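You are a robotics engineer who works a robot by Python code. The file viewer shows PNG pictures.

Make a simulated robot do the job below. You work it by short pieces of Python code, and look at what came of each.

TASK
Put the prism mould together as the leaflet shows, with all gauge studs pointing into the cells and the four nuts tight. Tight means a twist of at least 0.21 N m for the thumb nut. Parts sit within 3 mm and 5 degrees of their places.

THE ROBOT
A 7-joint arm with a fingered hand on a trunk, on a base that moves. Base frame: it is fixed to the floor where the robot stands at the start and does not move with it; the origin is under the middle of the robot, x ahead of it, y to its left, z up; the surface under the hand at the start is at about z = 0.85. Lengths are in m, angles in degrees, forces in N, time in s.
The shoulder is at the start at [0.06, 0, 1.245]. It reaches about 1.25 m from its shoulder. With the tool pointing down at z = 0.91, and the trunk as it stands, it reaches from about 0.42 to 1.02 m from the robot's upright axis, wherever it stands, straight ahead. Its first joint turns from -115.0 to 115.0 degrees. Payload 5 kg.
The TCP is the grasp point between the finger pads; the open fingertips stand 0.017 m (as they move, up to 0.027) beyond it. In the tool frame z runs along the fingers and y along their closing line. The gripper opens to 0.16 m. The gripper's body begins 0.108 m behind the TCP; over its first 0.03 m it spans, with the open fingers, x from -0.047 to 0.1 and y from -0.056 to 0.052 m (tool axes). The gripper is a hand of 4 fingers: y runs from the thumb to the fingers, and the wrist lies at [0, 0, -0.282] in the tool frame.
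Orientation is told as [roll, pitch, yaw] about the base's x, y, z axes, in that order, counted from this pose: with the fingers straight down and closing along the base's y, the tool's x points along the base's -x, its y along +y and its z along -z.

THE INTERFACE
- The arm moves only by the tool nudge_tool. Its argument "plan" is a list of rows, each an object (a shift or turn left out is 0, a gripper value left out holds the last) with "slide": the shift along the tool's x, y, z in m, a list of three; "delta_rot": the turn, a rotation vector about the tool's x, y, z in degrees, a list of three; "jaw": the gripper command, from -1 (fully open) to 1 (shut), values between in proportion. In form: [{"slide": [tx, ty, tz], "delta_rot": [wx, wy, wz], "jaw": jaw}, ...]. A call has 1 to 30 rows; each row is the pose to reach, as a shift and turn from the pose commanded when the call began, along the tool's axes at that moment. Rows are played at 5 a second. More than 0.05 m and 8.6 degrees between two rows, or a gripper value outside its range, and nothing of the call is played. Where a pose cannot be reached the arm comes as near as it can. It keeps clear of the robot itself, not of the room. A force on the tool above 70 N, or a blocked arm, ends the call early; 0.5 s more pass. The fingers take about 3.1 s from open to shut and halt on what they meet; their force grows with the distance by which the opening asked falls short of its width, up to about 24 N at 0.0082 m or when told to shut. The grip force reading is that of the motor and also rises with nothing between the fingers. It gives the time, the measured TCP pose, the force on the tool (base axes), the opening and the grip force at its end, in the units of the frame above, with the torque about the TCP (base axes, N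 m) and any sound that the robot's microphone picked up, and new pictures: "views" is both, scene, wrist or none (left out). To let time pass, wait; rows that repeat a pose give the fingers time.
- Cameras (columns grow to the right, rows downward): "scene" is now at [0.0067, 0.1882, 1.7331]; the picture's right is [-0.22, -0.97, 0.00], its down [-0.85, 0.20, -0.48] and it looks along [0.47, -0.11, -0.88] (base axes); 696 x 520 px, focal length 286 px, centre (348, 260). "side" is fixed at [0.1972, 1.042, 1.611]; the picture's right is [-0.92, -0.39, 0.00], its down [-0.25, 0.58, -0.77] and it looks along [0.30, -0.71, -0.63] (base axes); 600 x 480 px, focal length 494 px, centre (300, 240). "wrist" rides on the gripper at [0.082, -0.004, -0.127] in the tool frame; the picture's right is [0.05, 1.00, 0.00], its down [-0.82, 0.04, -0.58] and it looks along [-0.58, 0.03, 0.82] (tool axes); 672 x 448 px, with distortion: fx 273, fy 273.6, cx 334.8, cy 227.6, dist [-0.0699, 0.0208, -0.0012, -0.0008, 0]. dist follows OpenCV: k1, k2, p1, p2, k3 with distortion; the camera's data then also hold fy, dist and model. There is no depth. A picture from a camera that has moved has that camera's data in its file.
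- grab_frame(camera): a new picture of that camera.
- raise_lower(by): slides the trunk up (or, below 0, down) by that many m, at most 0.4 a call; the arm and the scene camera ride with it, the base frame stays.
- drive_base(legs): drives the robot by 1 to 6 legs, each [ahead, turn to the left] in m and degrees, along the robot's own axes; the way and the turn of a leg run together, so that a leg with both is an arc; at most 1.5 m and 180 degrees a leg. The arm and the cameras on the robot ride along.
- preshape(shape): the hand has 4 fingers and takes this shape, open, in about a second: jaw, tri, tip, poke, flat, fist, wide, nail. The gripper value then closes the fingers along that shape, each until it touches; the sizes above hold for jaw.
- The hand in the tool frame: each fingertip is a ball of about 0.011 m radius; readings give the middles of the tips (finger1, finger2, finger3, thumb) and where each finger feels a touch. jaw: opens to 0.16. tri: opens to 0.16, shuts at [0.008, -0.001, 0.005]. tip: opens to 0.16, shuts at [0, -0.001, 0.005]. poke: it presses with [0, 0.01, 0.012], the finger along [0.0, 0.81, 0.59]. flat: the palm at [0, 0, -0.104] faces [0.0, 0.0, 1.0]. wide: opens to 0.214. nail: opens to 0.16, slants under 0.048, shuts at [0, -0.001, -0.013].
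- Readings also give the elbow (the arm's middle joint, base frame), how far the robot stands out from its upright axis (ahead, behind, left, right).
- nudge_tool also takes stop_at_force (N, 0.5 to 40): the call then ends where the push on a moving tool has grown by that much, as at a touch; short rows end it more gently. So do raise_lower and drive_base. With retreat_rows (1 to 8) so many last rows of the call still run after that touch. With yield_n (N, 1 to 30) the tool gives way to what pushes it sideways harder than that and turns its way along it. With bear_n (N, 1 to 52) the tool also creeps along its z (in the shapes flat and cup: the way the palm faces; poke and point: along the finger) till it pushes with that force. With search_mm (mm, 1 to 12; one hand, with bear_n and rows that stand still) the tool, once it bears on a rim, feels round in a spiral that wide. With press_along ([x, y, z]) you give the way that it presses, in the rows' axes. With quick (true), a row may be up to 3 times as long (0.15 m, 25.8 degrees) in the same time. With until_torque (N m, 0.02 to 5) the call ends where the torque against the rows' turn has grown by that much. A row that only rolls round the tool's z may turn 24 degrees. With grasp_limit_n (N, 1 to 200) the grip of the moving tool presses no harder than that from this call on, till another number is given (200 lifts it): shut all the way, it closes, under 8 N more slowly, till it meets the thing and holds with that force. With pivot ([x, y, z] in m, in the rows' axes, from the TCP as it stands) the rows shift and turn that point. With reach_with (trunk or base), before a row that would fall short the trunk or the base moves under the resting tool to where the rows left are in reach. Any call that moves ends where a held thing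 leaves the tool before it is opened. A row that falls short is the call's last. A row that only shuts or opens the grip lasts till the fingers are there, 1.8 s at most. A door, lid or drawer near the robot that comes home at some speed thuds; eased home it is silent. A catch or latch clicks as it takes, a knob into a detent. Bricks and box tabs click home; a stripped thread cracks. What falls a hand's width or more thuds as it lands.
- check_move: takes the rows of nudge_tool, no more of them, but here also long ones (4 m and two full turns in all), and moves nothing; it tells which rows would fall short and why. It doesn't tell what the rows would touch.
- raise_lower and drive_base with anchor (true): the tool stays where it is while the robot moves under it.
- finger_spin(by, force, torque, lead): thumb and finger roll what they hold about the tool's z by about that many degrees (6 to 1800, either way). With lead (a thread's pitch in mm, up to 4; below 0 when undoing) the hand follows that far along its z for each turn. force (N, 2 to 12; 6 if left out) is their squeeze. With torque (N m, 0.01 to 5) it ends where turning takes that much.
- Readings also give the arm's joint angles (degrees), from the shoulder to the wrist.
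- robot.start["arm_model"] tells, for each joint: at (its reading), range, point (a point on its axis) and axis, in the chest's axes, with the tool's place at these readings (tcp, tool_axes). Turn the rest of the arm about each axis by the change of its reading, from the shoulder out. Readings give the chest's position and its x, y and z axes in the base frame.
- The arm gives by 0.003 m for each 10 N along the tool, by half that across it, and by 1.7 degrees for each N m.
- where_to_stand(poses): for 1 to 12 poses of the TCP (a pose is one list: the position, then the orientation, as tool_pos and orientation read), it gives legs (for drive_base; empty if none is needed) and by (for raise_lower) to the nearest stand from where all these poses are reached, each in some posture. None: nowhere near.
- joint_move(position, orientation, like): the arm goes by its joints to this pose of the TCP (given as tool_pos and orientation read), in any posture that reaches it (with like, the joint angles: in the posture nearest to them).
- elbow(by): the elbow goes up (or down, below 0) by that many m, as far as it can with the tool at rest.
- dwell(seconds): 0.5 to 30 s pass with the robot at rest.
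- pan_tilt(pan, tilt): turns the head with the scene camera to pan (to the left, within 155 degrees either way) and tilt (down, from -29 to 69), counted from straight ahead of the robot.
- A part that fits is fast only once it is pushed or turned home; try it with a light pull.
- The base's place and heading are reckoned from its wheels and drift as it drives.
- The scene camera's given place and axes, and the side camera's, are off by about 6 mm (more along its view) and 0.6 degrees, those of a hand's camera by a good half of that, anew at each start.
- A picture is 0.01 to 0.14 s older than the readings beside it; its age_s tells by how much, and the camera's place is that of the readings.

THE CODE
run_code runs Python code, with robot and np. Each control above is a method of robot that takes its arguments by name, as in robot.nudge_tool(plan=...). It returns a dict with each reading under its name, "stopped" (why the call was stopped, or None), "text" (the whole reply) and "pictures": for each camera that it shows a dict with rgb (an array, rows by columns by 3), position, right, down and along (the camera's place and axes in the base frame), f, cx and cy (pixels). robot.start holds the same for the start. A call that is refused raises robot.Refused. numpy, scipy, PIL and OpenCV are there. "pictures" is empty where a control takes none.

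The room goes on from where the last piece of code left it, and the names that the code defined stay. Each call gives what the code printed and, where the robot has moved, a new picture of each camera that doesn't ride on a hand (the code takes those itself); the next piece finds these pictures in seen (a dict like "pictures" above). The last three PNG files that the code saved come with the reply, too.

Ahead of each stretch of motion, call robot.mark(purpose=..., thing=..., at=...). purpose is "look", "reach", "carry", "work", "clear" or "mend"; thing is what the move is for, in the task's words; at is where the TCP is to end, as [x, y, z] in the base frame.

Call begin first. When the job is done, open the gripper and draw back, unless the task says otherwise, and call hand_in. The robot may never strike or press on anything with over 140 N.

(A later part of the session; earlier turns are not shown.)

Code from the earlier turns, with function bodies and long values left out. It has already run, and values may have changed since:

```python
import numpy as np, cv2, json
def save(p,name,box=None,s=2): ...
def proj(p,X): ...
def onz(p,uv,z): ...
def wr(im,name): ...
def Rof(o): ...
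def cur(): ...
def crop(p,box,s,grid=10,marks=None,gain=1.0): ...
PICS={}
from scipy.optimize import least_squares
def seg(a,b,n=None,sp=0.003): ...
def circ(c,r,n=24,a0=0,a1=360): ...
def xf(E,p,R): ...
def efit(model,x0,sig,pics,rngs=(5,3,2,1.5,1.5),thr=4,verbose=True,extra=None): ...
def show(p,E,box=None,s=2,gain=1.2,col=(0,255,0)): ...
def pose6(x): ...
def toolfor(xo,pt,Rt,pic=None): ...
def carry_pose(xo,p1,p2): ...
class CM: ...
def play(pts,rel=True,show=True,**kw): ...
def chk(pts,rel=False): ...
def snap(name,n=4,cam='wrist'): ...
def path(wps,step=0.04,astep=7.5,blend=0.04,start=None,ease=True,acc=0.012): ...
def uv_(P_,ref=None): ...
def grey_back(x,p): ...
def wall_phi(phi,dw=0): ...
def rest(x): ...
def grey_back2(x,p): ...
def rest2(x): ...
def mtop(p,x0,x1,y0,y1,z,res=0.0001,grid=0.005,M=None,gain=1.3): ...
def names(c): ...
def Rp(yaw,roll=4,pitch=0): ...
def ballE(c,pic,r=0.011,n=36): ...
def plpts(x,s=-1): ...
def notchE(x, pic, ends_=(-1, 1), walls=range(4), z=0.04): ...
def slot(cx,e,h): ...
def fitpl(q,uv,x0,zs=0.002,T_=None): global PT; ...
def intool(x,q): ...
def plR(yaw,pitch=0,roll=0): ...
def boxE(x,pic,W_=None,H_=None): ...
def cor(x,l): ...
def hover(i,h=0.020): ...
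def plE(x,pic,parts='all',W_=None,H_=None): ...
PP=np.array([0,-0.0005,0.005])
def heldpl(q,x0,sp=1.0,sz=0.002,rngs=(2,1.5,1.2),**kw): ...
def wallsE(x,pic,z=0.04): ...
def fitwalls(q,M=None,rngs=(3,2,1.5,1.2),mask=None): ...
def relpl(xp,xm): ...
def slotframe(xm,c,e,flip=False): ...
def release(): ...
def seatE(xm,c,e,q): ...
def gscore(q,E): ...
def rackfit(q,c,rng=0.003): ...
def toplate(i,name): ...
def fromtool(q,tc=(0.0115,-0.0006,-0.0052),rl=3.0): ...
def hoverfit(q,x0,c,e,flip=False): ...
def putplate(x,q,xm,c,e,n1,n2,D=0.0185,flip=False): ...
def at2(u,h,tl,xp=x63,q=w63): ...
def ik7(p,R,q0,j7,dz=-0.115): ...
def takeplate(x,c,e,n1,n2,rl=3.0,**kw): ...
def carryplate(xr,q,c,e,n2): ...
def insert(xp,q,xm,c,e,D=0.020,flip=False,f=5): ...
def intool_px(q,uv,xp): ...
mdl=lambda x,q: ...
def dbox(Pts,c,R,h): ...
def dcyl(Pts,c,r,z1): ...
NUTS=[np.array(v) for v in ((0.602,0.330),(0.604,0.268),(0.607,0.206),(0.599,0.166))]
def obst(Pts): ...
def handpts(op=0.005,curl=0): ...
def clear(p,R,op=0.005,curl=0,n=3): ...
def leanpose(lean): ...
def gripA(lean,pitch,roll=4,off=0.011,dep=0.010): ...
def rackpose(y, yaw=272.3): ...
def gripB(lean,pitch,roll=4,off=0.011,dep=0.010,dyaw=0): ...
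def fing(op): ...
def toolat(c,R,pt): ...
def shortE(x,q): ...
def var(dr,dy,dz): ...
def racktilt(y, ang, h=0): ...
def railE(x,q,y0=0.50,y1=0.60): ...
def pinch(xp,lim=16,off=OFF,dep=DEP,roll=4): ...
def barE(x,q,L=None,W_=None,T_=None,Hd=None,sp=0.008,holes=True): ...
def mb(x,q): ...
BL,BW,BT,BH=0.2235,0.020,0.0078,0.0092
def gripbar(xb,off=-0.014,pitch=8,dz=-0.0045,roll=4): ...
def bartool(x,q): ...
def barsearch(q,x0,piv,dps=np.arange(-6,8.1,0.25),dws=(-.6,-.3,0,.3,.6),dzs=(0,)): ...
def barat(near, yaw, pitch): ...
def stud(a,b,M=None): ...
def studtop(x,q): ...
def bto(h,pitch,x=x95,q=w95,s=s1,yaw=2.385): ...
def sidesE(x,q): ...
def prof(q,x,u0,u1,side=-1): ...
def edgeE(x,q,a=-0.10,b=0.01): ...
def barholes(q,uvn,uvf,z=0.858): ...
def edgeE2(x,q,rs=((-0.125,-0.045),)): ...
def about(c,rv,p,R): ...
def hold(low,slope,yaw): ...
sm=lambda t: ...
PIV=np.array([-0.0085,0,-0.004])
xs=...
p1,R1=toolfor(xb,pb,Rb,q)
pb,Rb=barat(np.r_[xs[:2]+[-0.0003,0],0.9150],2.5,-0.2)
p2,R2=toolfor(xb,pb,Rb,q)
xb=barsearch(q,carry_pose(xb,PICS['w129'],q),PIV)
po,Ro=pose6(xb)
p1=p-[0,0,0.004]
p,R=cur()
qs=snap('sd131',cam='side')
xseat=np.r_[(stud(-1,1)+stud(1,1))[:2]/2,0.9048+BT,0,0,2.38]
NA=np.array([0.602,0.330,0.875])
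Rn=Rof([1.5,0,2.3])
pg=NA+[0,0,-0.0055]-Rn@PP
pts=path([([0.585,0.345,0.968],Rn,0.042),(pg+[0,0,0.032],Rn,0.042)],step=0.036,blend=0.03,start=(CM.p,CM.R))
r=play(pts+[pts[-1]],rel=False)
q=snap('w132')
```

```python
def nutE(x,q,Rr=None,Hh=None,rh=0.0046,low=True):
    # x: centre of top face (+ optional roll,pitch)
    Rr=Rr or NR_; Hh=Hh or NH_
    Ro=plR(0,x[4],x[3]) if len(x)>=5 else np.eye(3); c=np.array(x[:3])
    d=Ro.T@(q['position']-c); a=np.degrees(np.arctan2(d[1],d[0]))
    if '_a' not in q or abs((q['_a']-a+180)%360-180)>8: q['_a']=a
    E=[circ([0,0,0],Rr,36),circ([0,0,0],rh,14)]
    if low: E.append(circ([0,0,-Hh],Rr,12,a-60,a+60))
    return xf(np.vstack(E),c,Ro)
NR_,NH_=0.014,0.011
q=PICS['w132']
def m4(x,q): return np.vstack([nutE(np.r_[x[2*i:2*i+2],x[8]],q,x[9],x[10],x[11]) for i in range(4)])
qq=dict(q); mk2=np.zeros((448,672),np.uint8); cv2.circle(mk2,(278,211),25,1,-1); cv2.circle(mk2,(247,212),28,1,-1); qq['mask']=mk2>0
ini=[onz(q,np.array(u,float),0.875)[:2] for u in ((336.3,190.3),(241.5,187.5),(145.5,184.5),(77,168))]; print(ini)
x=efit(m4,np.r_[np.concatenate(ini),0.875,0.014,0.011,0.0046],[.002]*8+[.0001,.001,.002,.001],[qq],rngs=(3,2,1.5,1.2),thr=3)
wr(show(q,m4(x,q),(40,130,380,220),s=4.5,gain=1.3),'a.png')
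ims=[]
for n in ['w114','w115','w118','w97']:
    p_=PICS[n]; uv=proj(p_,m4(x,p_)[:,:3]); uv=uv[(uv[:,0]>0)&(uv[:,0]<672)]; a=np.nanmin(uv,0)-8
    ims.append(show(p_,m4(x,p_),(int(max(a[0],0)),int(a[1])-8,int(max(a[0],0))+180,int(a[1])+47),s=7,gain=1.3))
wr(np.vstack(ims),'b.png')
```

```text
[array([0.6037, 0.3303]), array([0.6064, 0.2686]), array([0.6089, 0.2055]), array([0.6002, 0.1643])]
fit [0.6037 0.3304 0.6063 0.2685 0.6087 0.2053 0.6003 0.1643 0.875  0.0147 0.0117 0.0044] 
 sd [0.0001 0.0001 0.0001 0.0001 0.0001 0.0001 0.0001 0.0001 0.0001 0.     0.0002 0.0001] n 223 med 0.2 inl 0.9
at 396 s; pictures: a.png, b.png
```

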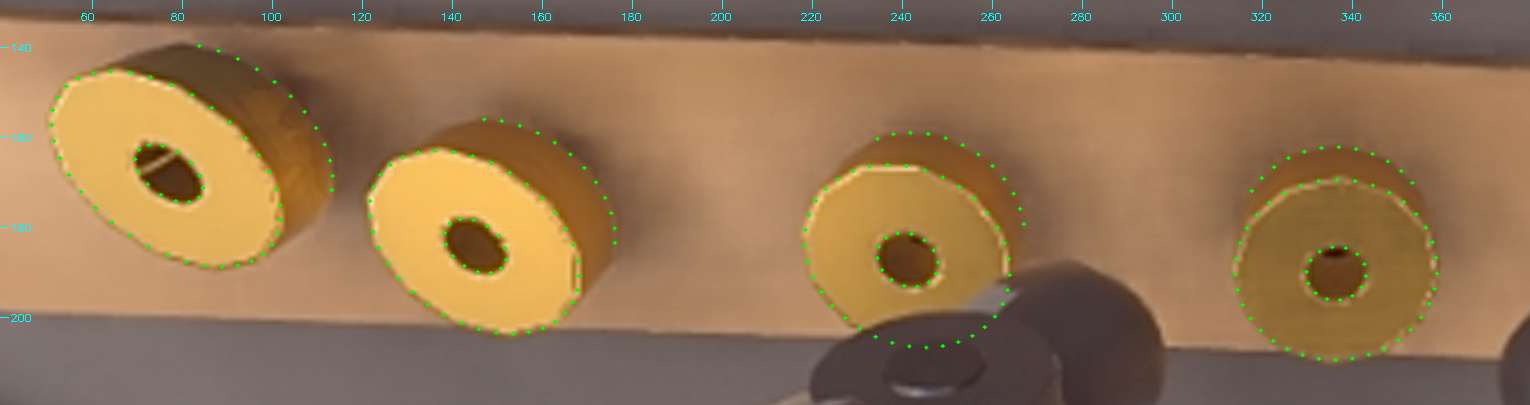

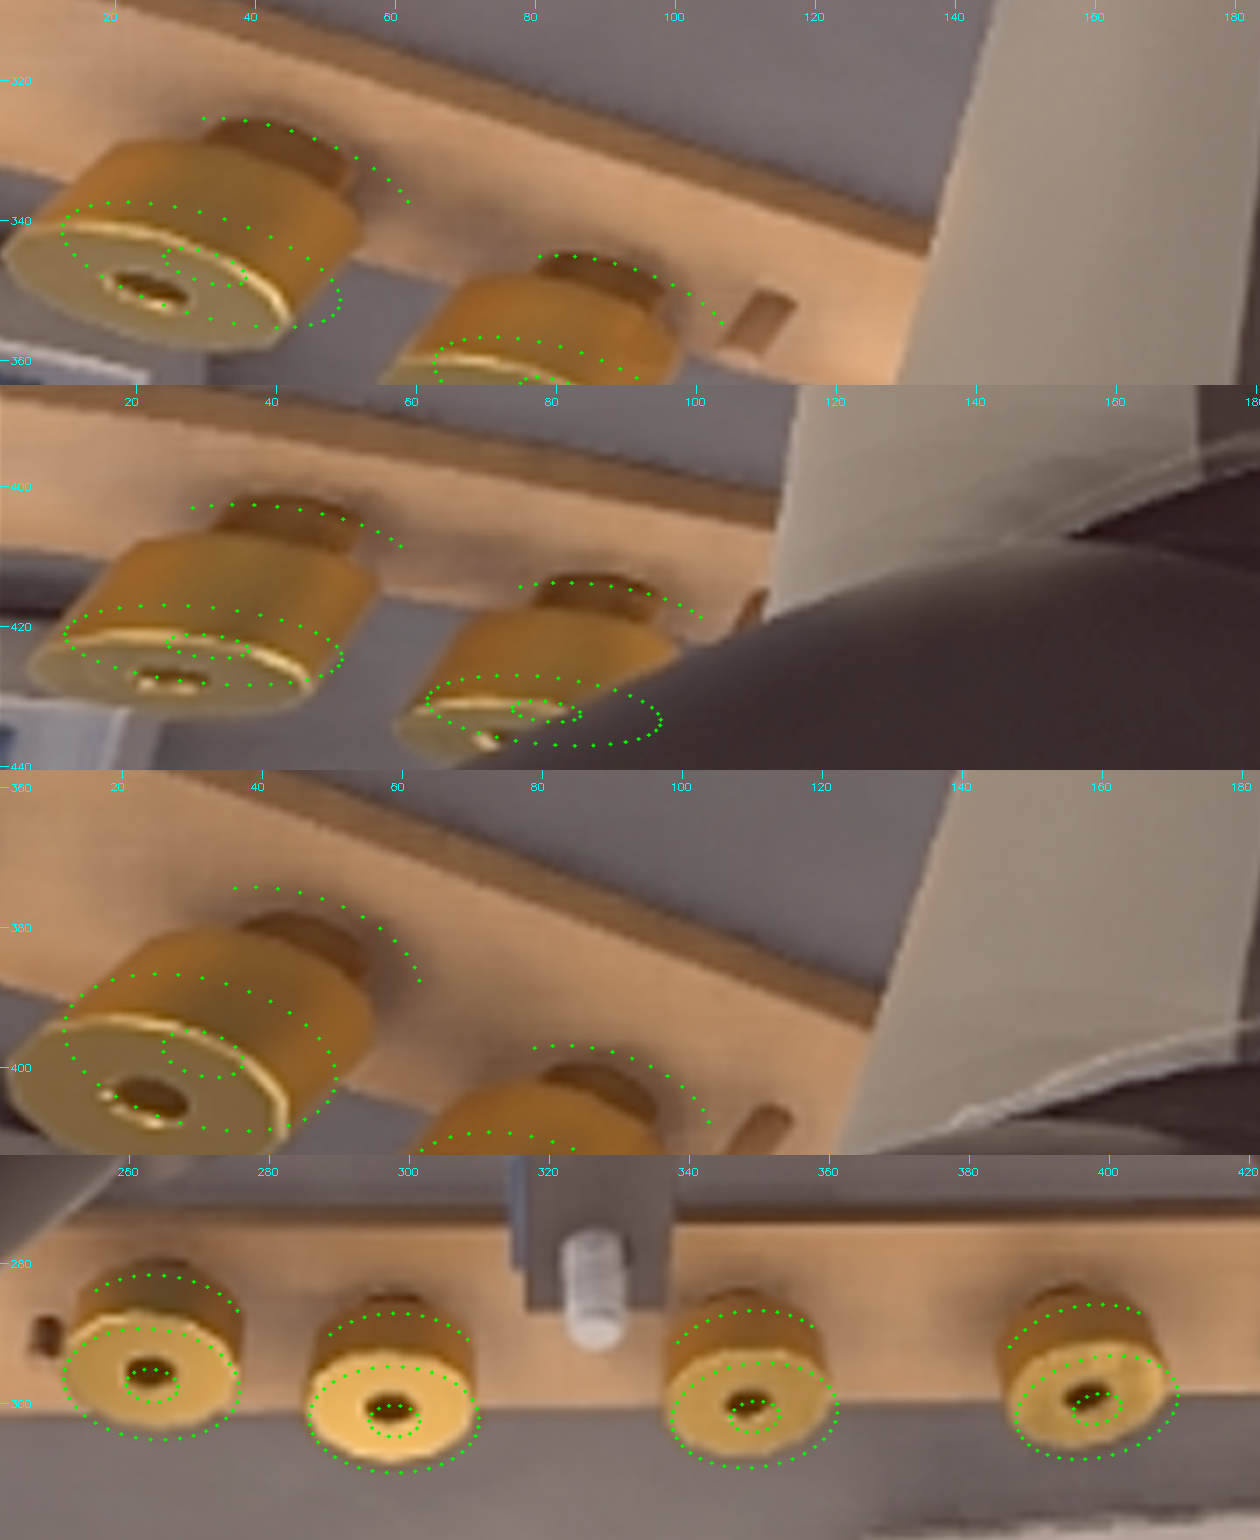

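```python
obs={'w114':(24.5,350.3),'w115':(24.5,428.3),'w97':(297.5,300.6),'w132':(145.5,184.5)}
s=least_squares(lambda X: np.concatenate([(proj(PICS[n],X)-uv)*np.linalg.norm(X-PICS[n]['position'])/0.273 for n,uv in obs.items()]),[0.607,0.206,0.878]); print(s.x,s.fun.round(1))
ZN=s.x[2]
ini=[onz(q,np.array(u,float),ZN)[:2] for u in ((336.3,190.3),(241.5,187.5),(145.5,184.5),(77,168))]
x=efit(m4,np.r_[np.concatenate(ini),ZN,0.014,0.011,0.0044],[.002]*8+[.0001,.001,.002,.001],[qq],rngs=(3,2,1.5,1.2),thr=3)
NUT0=[np.r_[x[2*i:2*i+2],x[8]] for i in range(4)]; NR_,NH_=x[9],x[10]
def nutfull(x,q):
    d=q['position']-x[:3]; a=np.degrees(np.arctan2(d[1],d[0]))
    return np.vstack([nutE(x[:3],q,NR_,x[3],0.0042),circ(x[:3]-[0,0,x[4]],x[5],10,a-50,a+50)])
ims=[]
for n in ['w114','w115']:
    p_=PICS[n]; c=onz(p_,np.array(obs[n]),ZN)
    xx=efit(nutfull,np.r_[c,0.0115,0.022,0.008],[.002,.002,.0002,.001,.003,.002],[p_],rngs=(3,2,1.5,1.2),thr=2)
    u=np.array(obs[n]); ims.append(show(p_,nutfull(xx,p_),(0,int(u[1])-35,70,int(u[1])+15),s=12,gain=1.3))
wr(np.hstack(ims),'b.png')
```

```text
[0.6057 0.2075 0.8782] [ 2.5  0.7 -1.4 -0.9  2.6  3.2 -0.8 -1.5]
fit [0.602  0.3302 0.6046 0.2695 0.6069 0.2076 0.5986 0.1674 0.8782 0.0144 0.0115 0.0043] 
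 sd [0.0001 0.0001 0.0001 0.0001 0.0001 0.0001 0.0001 0.0001 0.0001 0.     0.0001 0.0001] n 223 med 0.2 inl 0.9
fit [0.606  0.2088 0.8782 0.0122 0.0197 0.0076] 
 sd [0.0006 0.0002 0.0002 0.0002 0.0007 0.0014] n 69 med 0.16 inl 0.84
fit [0.6053 0.2067 0.8782 0.0123 0.0197 0.0077] 
 sd [0.0008 0.0002 0.0002 0.0002 0.0006 0.0016] n 66 med 0.24 inl 0.76
at 396 s; pictures: b.png
```

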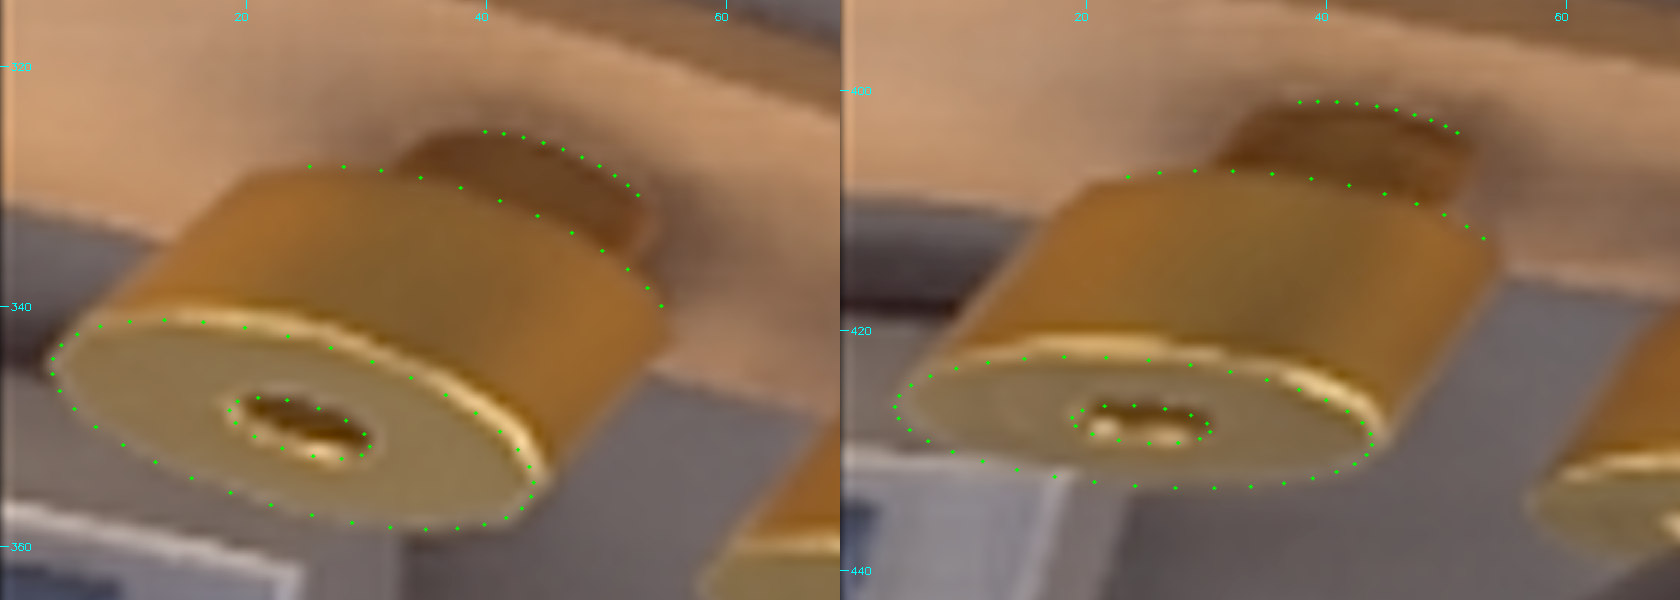

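```python
NR_,NH_,NT_=0.0144,0.0118,0.020
NUTS=[n[:2] for n in NUT0]
def fitnut(q,x0,tilt=False,sz=.002,rngs=(4,3,2,1.5,1.2),mask=None,verbose=True):
    q2=dict(q); mk=np.zeros((448,672),np.uint8)
    tp=q['tips']@q['Rt'].T+q['tcp']
    for i,rr,sg in ((1,.0105,1),(3,.0115,-1)):
        for dy,dz,r2 in ((0,0,rr),(.006,-.008,rr+.001),(.012,-.016,rr+.002)):
            c=tp[i]+q['Rt']@[0,sg*dy,dz]; uv=proj(q,c); cv2.circle(mk,(int(uv[0]),int(uv[1])),int(273*r2/np.linalg.norm(c-q['position'])+2),1,-1)
    q2['mask']=mk>0
    x0=np.array(x0,float)
    if tilt: return efit(lambda x,q:nutE(x,q,rh=0.0043),np.r_[x0[:3],x0[3:5] if len(x0)>3 else [0,0]],[.003,.003,sz,3,3],[q2],rngs=rngs,thr=3,verbose=verbose)
    return efit(lambda x,q:nutE(x,q,rh=0.0043),x0[:3],[.003,.003,sz],[q2],rngs=rngs,thr=3,verbose=verbose)
def nuttool(x,q):
    tp=q['tips']@q['Rt'].T+q['tcp']; print('nut top in tool',((x[:3]-q['tcp'])@q['Rt']*1000).round(1),'tips below top',((x[2]-tp[[1,3],2])*1000).round(1))
q=PICS['w132']; xn=fitnut(q,NUT0[0]); nuttool(xn,q)
xn=NUT0[0].copy(); xn[2]=0.8775
pg=xn+[0,0,-0.0055]-Rn@PP; pa=pg+Rn@[0,0.002,0]
pts=path([(pa+[0,0,0.018],Rn,0.035),(pa,Rn,0.035)],step=0.012,acc=0.005,blend=0.005)
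r=play(pts+[pts[-1]],stop_at_force=4)
q=snap('w133'); save(q,'a.png',s=2); xn=fitnut(q,xn); nuttool(xn,q)
wr(show(q,nutE(xn,q),(270,160,400,260),s=9,gain=1.3),'b.png'); print(r.get('touch'))
```

```text
fit [0.6016 0.3302 0.8792] 
 sd [0.0003 0.0001 0.0007] n 61 med 0.3 inl 0.92
nut top in tool [ 1.3 -0.5 27.5] tips below top [-21.2 -22. ]
t 397.8 pos [0.6009, 0.3325, 0.8754] ori [1.4, -0.1, 2.3] F [0.4, -0.3, -0.1] M [0.0, -0.03, 0.0] open 0.0366 grip 0.0 stopped None
fit [0.6014 0.3294 0.8784] 
 sd [0.0003 0.0001 0.0005] n 60 med 0.28 inl 0.9
nut top in tool [ 0.6 -1.9 -1.8] tips below top [7.4 6.5]
None
at 398 s; pictures: scene, side, a.png, b.png
```

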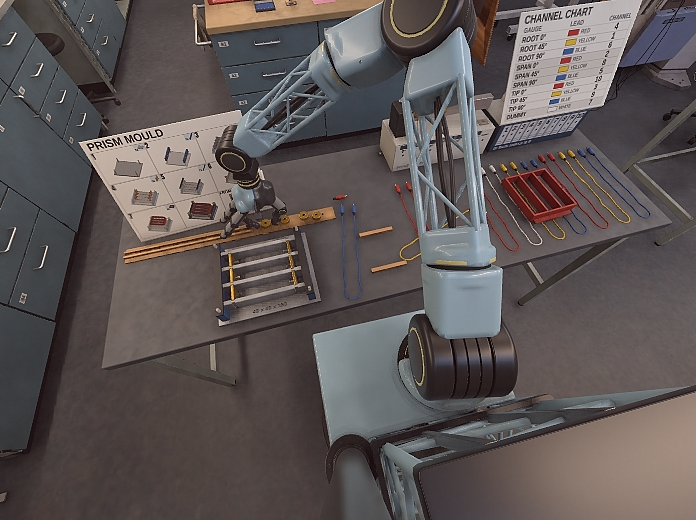

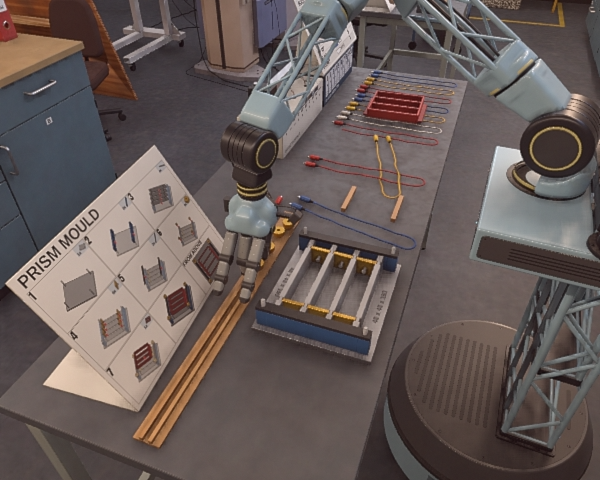

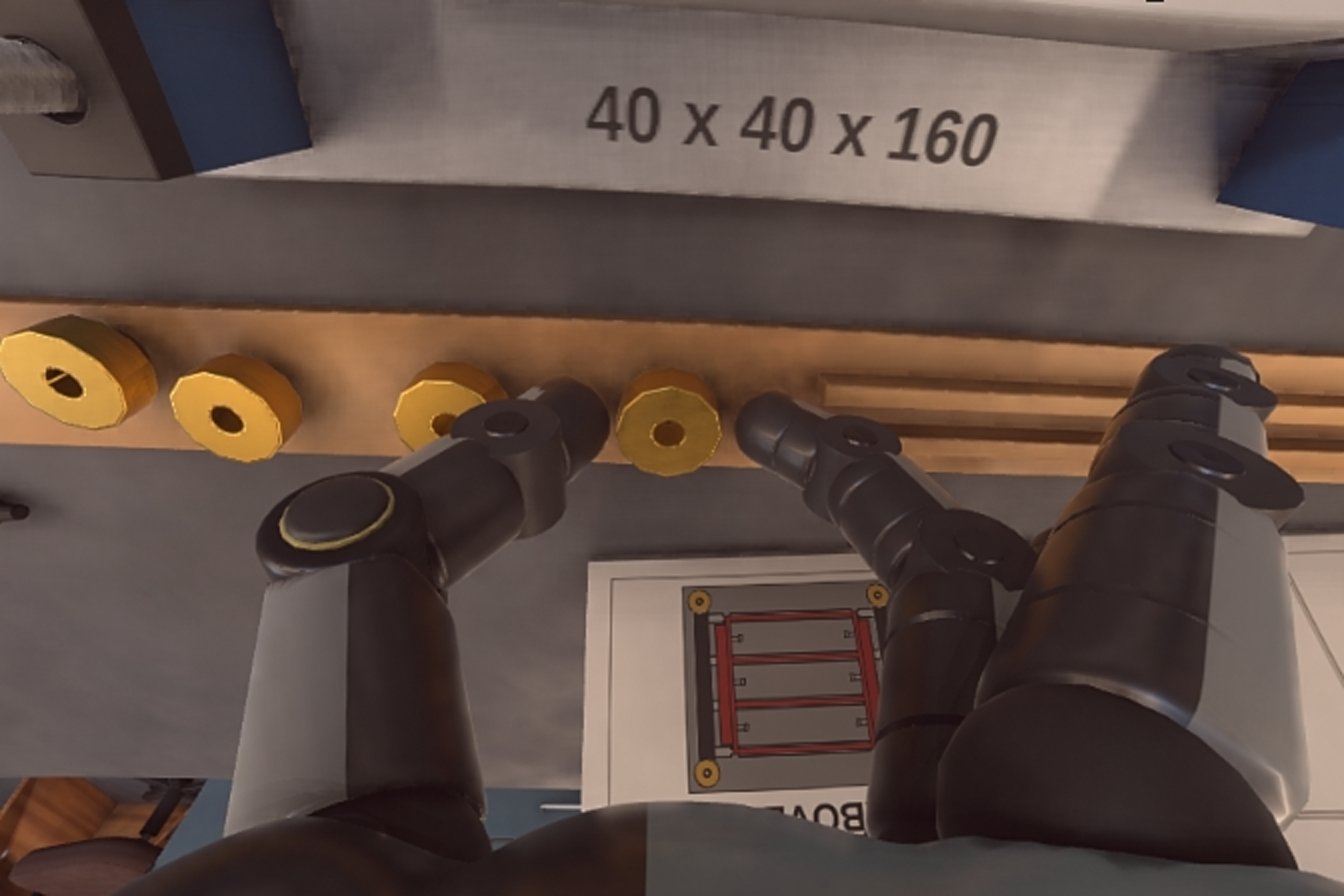

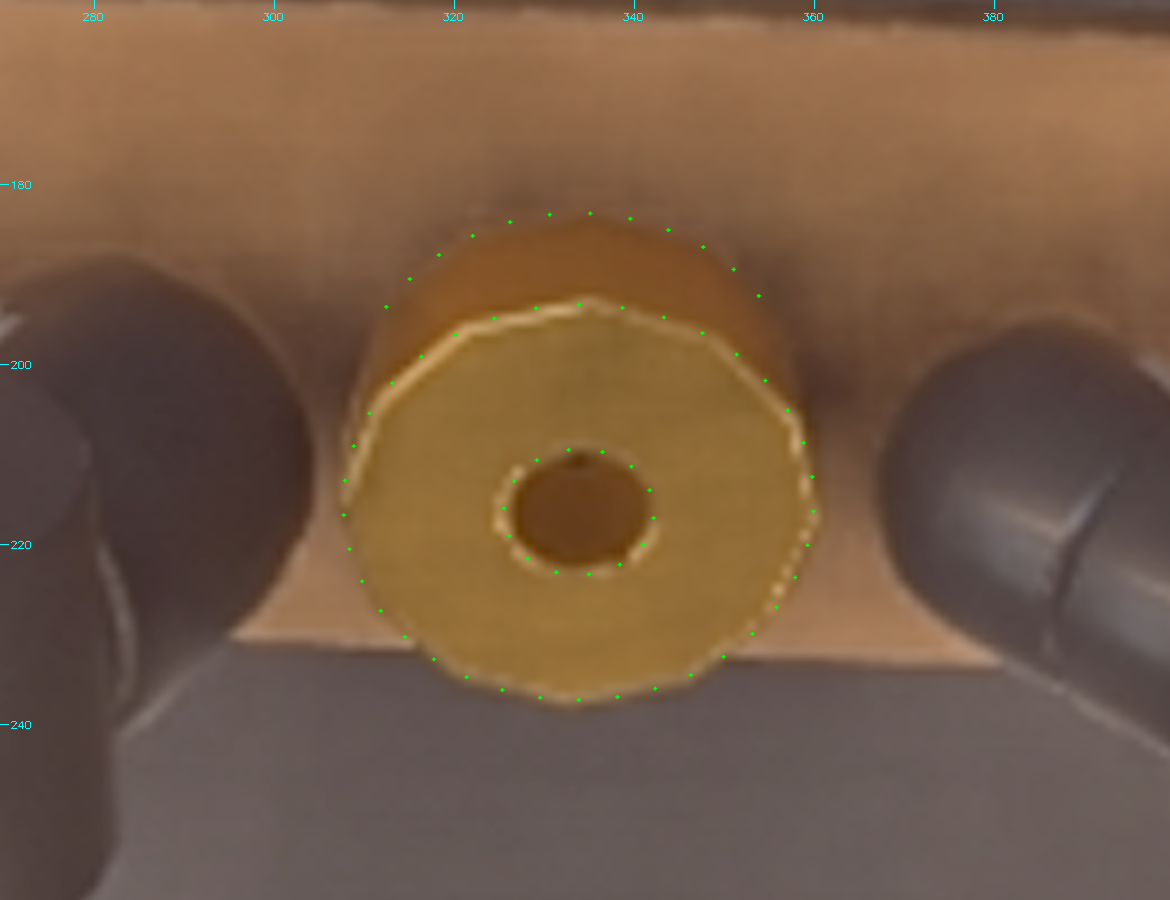

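```python
p,R=cur(); p1=p+R@[0.0005,-0.0013,-0.0005]
r=play([(p1,R,0.0),(p1,R,0.0)],grasp_limit_n=18)
print([l for l in r['text'].split('\n') if l.startswith(('fingertips','touch','mean'))])
assert r['gripper_force']>10 and r['opening']>0.02
q=snap('w134'); xn=fitnut(q,xn); nuttool(xn,q)
FL=np.array([0.5172,0.4699,0.926])
robot.mark(purpose='carry',thing='first brass thumb nut',at=[0.517,0.470,0.944])
NIT=q['Rt'].T@(xn-q['tcp'])
pT=FL+[0,0,0.025+NT_]-Rn@NIT; p,R=cur()
pts=path([(p+[0,0,0.05],R),(np.r_[p[:2]+[-0.02,0.035],0.972],Rn),(pT,Rn)],step=0.03,blend=0.03,acc=0.008,start=(CM.p,CM.R))
NUTS=NUTS[1:]
print(len(pts),chk(pts),[clear(a,b,0.026,1,1)[0] for a,b,_ in pts])
r=play(pts+[pts[-1]],rel=False)
print([l for l in r['text'].split('\n') if l.startswith(('fingertips','touch','mean','joint'))])
q=snap('w135'); save(q,'a.png',s=2); xn=fitnut(q,q['tcp']+q['Rt']@NIT,tilt=True); nuttool(xn,q)
wr(show(q,np.vstack([nutE(xn,q),studtop(FL,q)]),(280,140,390,245),s=10,gain=1.3),'b.png')
```

```text
t 398.6 pos [0.6014, 0.331, 0.8769] ori [1.4, 0.0, 2.2] F [-0.1, 0.0, 0.0] M [0.01, 0.01, 0.02] open 0.0277 grip 12.6 stopped None
['fingertips: [[0.0296, 0.1246, -0.0143], [0.0005, 0.0242, 0.0059], [-0.0299, 0.1221, -0.0119], [-0.0001, -0.0281, 0.0038]]', 'touch: [-, [-0.0007, 0.0152, 0.0065], -, [0.0007, -0.0147, 0.0031]]']
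fit [0.6006 0.329  0.8788] 
 sd [0.0003 0.0001 0.0005] n 60 med 0.21 inl 0.83
nut top in tool [ 0.4 -1.1 -0.9] tips below top [6.2 5.4]
11 every row is in reach [(11.3, 'nut', 16), (22.4, 'nut', 15), (41.1, 'blue', 45), (40.3, 'stud', 45), (35.5, 'stud', 45), (34.3, 'stud', 45), (36.5, 'stud', 45), (39.3, 'stud', 0), (28.1, 'stud', 0), (28.9, 'stud', 0), (31.1, 'stud', 15)]
t 401.4 pos [0.5179, 0.4711, 0.9702] ori [1.4, -0.1, 2.2] F [-0.3, 1.0, -0.7] M [0.04, 0.01, 0.0] open 0.0275 grip 18.3 stopped None
['fingertips: [[0.0307, 0.0954, 0.0036], [0.0, 0.0229, 0.0055], [-0.0302, 0.0999, 0.0035], [-0.0001, -0.0235, 0.0026]]', 'touch: [-, [-0.0006, 0.0152, 0.005], -, [-0.0008, -0.0153, 0.0035]]', 'joint angles: [-2.6, 47.2, 62.0, 103.6, -48.2, 58.9, -8.8]', "joints allow a turn about the tool's z of: [270.0, -180.0]"]
fit [ 0.5174  0.47    0.9717 -0.063  -1.7556] 
 sd [0.0004 0.0001 0.0006 0.9818 0.6712] n 49 med 0.26 inl 0.92
nut top in tool [-0.2 -0.7 -1.4] tips below top [6.3 4.6]
at 401 s; pictures: scene, side, a.png, b.png
```

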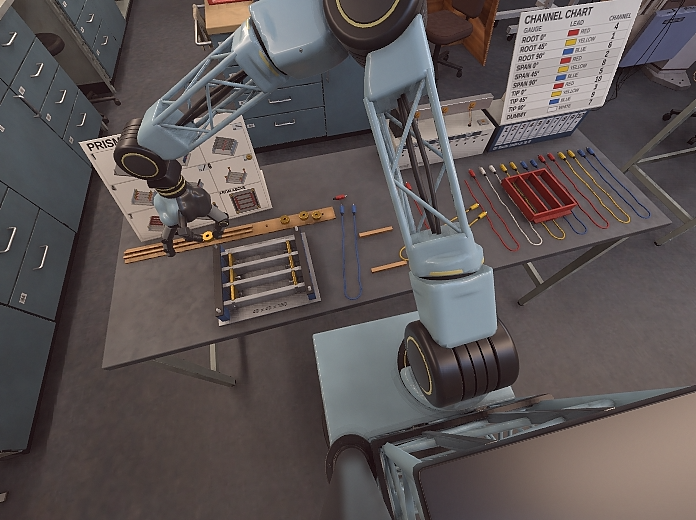

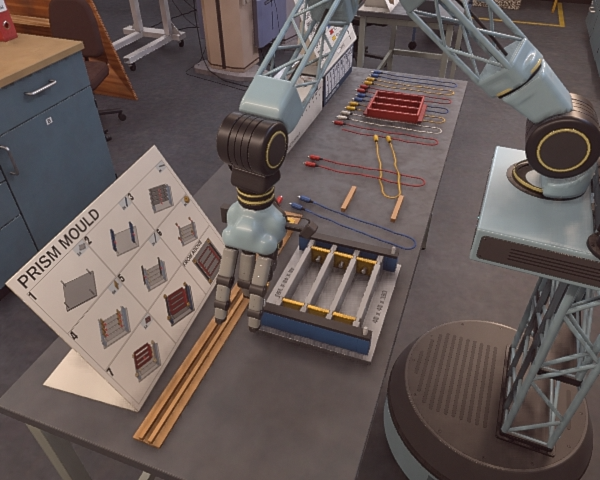

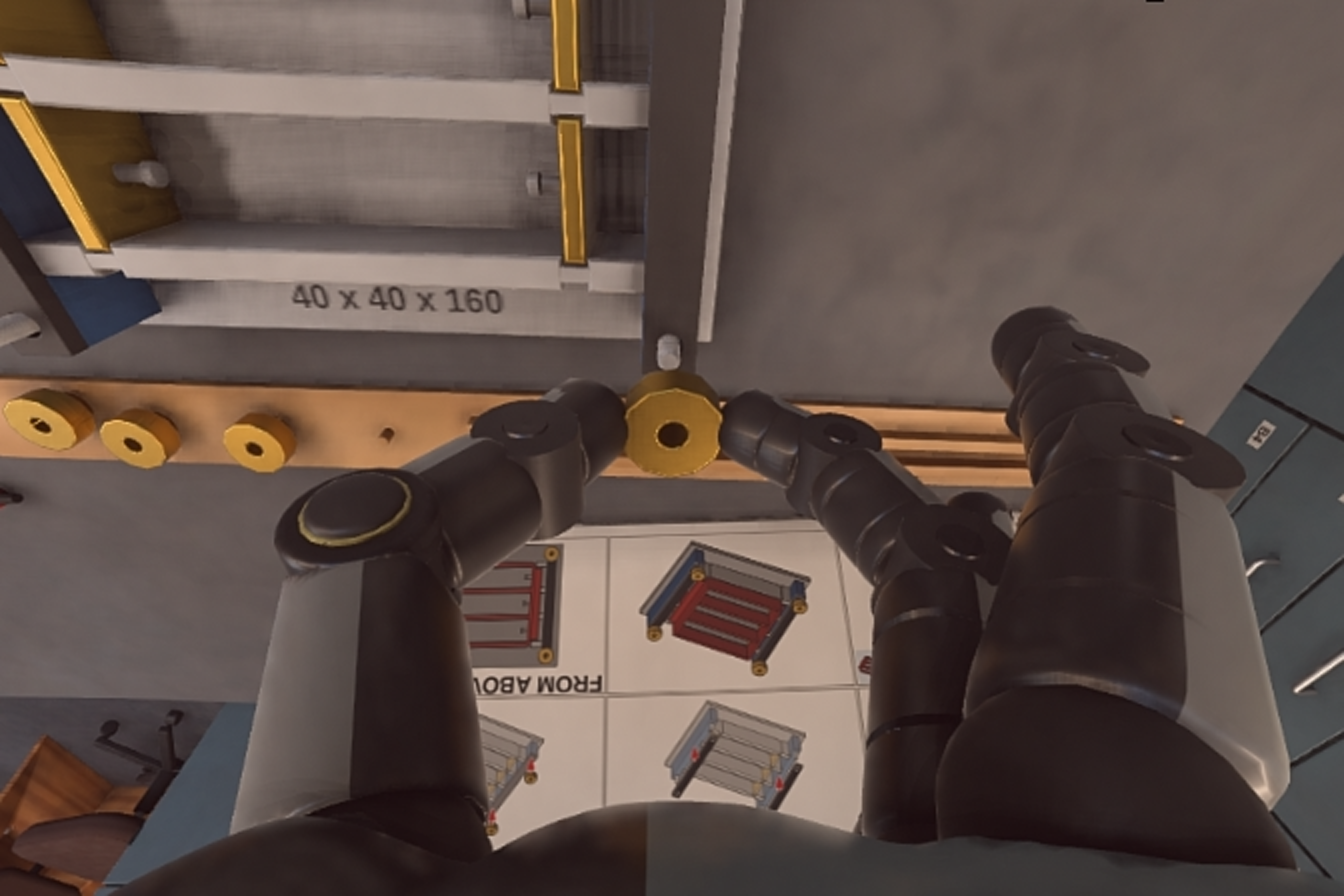

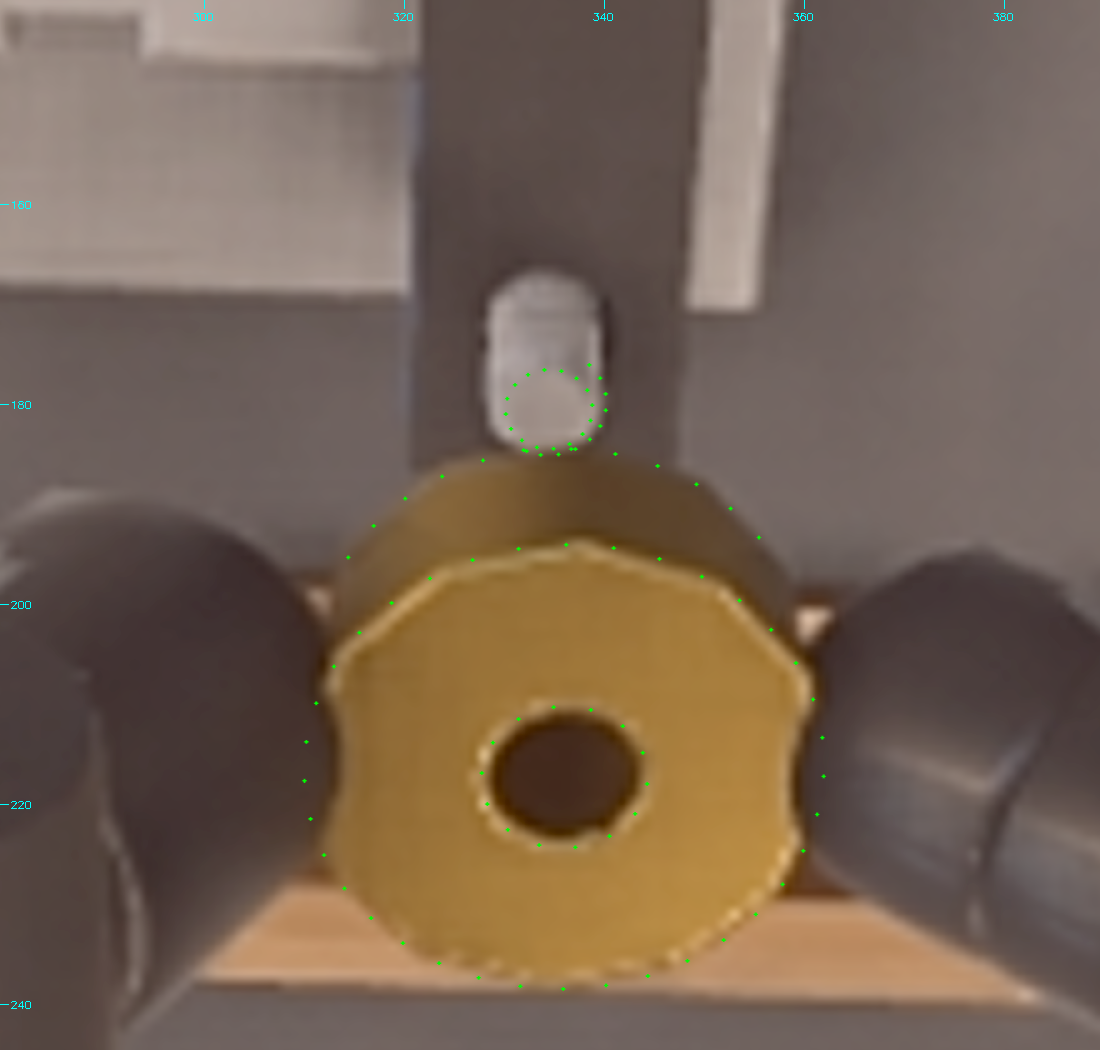

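```python
def fitstud(q,x0):
    def mdl(x,q):
        d=q['position']-x; a=np.degrees(np.arctan2(d[1],d[0])); u=np.array([-np.sin(np.radians(a)),np.cos(np.radians(a)),0])
        return np.vstack([circ(x-[0,0,0.0007],0.0037,12,a+100,a+260),circ(x-[0,0,0.013],0.004,8,a-60,a+60)]+[seg(x+s*0.004*u-[0,0,0.002],x+s*0.004*u-[0,0,0.012],n=6) for s in (-1,1)])
    return efit(mdl,x0,[.002,.002,.0004],[q],rngs=(3,2,1.2),thr=3)
q=PICS['w135']; xs=fitstud(q,FL)
cb=xn[:3]+plR(0,xn[4]*0.5,xn[3]*0.5)@[0,0,-NT_]; print('collar bottom',cb,'stud',xs)
p,R=cur(); d=xs-cb; 
R2=Rof([1.0,0.3,2.3]); p2=xs-R2@(R.T@(cb-p))
pts=[(p+(p2-p)*[min(1,s*2),min(1,s*2),s],R2) for s in (0.1,0.3,0.55,0.75,0.88)]
r=play(pts); 
r=play([(cur()[0]*[1,1,0]+[0,0,p2[2]-dz],cur()[1]) for dz in np.arange(-0.002,0.0121,0.001)],stop_at_force=3)
print('collar below stud top',round(p2[2]-r['tool_pos'][2],4)); print(r['text'][:600])
q=snap('w136'); save(q,'a.png',s=2); xn=fitnut(q,q['tcp']+q['Rt']@NIT,tilt=True); nuttool(xn,q)
qs=snap('sd136',cam='side'); wr(crop(qs,(225,255,305,330),12,gain=1.5),'c.png')
```

```text
fit [0.517  0.4697 0.926 ] 
 sd [0.0002 0.0001 0.0004] n 32 med 0.12 inl 1.0
collar bottom [0.5177 0.47   0.9517] stud [0.517  0.4697 0.926 ]
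t 402.8 pos [0.5177, 0.4712, 0.9485] ori [1.0, 0.6, 2.3] F [0.1, 0.2, 0.6] M [-0.04, -0.05, -0.01] open 0.0273 grip 18.6 stopped None
t 404.0 pos [0.5176, 0.4709, 0.9463] ori [1.0, 0.6, 2.3] F [0.6, 0.9, 0.7] M [0.02, -0.06, -0.01] open 0.0275 grip 18.5 stopped stopped in row 4: the force on the tool changed by as much as was asked; the commanded pose now lies on the row's line, as far along as the tool got
collar below stud top -0.0017
clock: 404.0
tool_pos: [0.5176, 0.4709, 0.9463]
orientation: [1.0, 0.6, 2.3]
wrist_force: [0.6, 0.9, 0.7]
moment: [0.02, -0.06, -0.01]
opening: 0.0275
gripper_force: 18.5
shape: tip
fingertips: [[0.0307, 0.0954, 0.0036], [-0.0002, 0.023, 0.0051], [-0.0302, 0.0999, 0.0035], [-0.0001, -0.0235, 0.0026]]
touch: [-, [-0.0009, 0.0151, 0.0055], -, [-0.001, -0.0149, 0.0042]]
joint angles: [-3.8, 48.7, 60.1, 103.7, -49.0, 57.6, -8.5]
elbow: [0.4457, 0.063, 1.4444]
joints allow a turn about the tool's z of: [270.0, -180.0]
trunk travel left (down, up): [-0.486, 0.504]
robot x, y, heading: [0.0, 0.0053, 
fit [ 0.5184  0.4689  0.9472 -0.6903 -0.5702] 
 sd [0.0004 0.0001 0.0006 1.005  0.6742] n 50 med 0.21 inl 0.9
nut top in tool [-0.7 -0.8 -0.6] tips below top [5.3 3.6]
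at 404 s; pictures: scene, side, a.png, c.png
```

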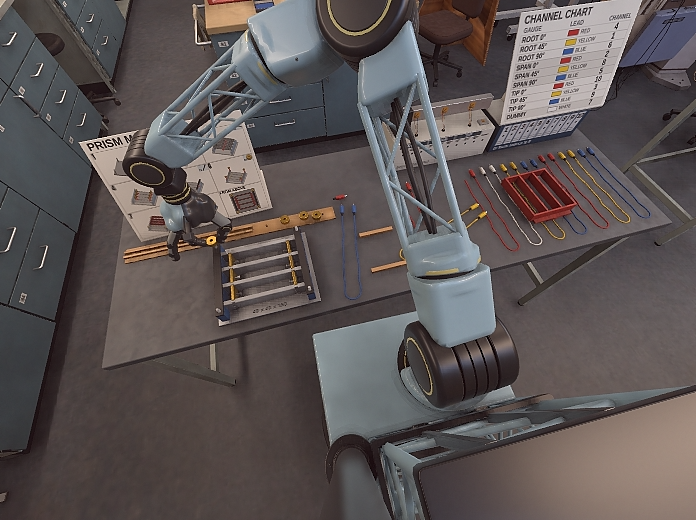

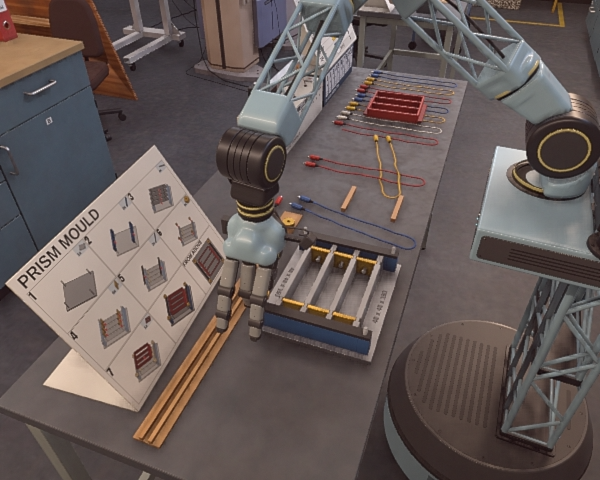

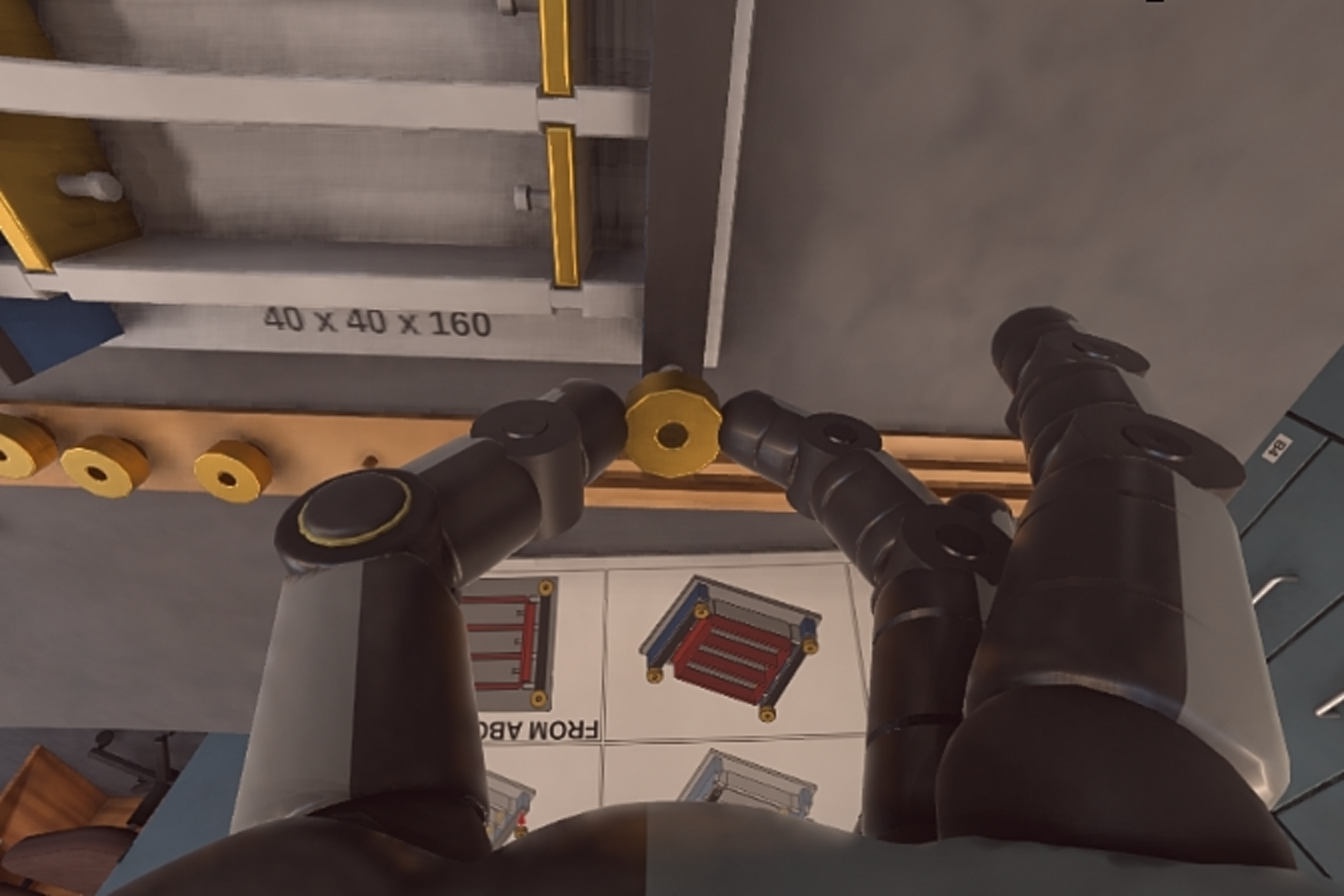

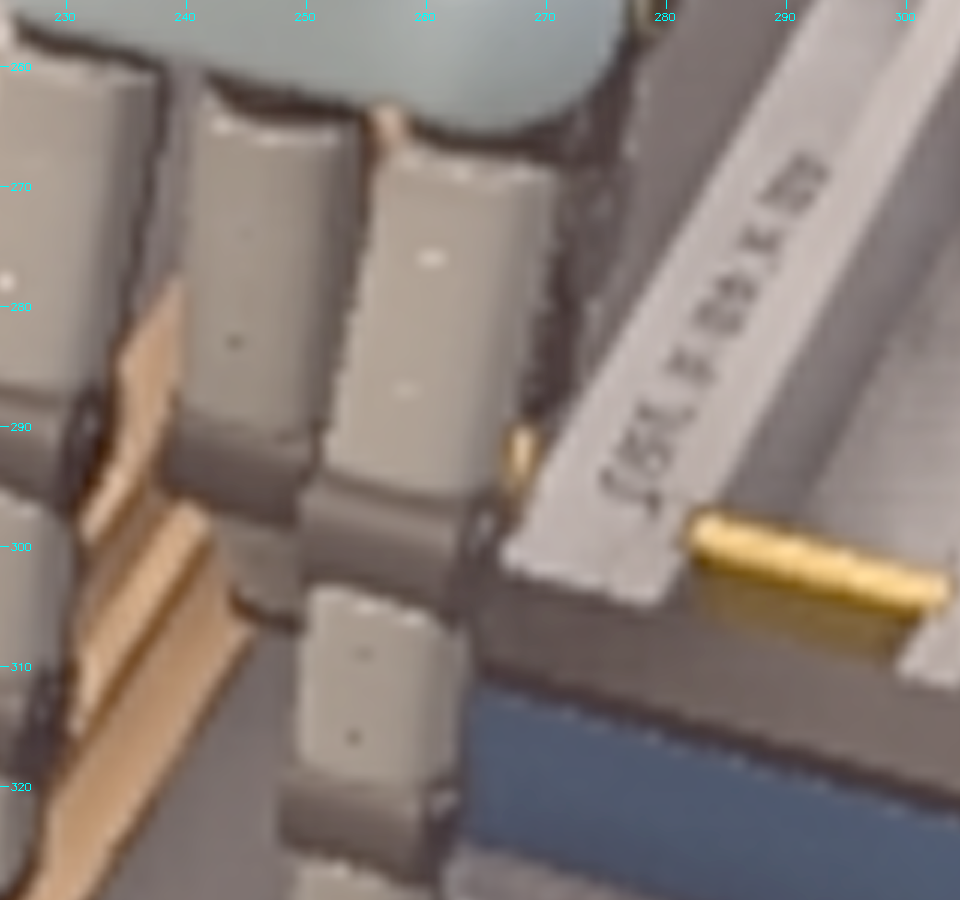

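```python
q=PICS['w136']
def handmask(q,extra=()):
    mk=np.zeros((448,672),np.uint8)
    for poly in ([(318,190),(285,186),(240,198),(205,230),(160,232),(135,268),(110,420),(110,448),(318,448)],[(355,195),(385,190),(440,205),(480,240),(495,155),(540,150),(630,230),(660,448),(355,448)])+tuple(extra):
        cv2.fillPoly(mk,[np.array(poly,np.int32)],1)
    return mk>0
def barends(x,q,b=1):
    # top face of a seated bar, x=[cx,cy,ztop,yaw]
    return barE(np.r_[x[:3],0,0,x[3]],q,holes=False)
mk=handmask(q,([(322,0),(672,0),(672,448),(316,448)],))
xm=fitwalls(q,mask=mk); xm5=fitwalls(PICS['w135'],mask=mk)
off=xs-stud(1,1,xm5); print('offset stud vs walls',off)
S=stud(1,1,xm)+off; print('stud',S,'nut',xn[:3],'diff',(xn[:3]-S)*1000)
wr(show(q,np.vstack([nutE(xn,q),circ(S-[0,0,0.013],0.004,24),circ(S-[0,0,0.013],0.0046,24)]),(305,165,367,245),s=14,gain=1.3),'b.png')
```

```text
fit [ 0.4225  0.3466  0.8651  2.3035 -0.0254  0.0072  0.0003  0.0004 -0.0004 -0.0003  0.0001  0.0002 -0.0002 -0.0001] 
 sd [0.0003 0.0003 0.0003 0.0421 0.0896 0.0991 0.0004 0.0004 0.0003 0.0003 0.0004 0.0004 0.0003 0.0003] n 124 med 0.3 inl 0.76
fit [ 0.4225  0.3473  0.8644  2.3846 -0.0103 -0.0019  0.0003  0.0004 -0.0006 -0.0001  0.0001  0.0002 -0.0002 -0.0001] 
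 sd [0.0003 0.0003 0.0003 0.0405 0.0919 0.0973 0.0004 0.0004 0.0003 0.0003 0.0004 0.0004 0.0003 0.0003] n 136 med 0.42 inl 0.72
offset stud vs walls [-0.0005  0.0003 -0.0003]
stud [0.5172 0.4688 0.9267] nut [0.5184 0.4689 0.9472] diff [ 1.1909  0.0212 20.4721]
at 404 s; pictures: b.png
```

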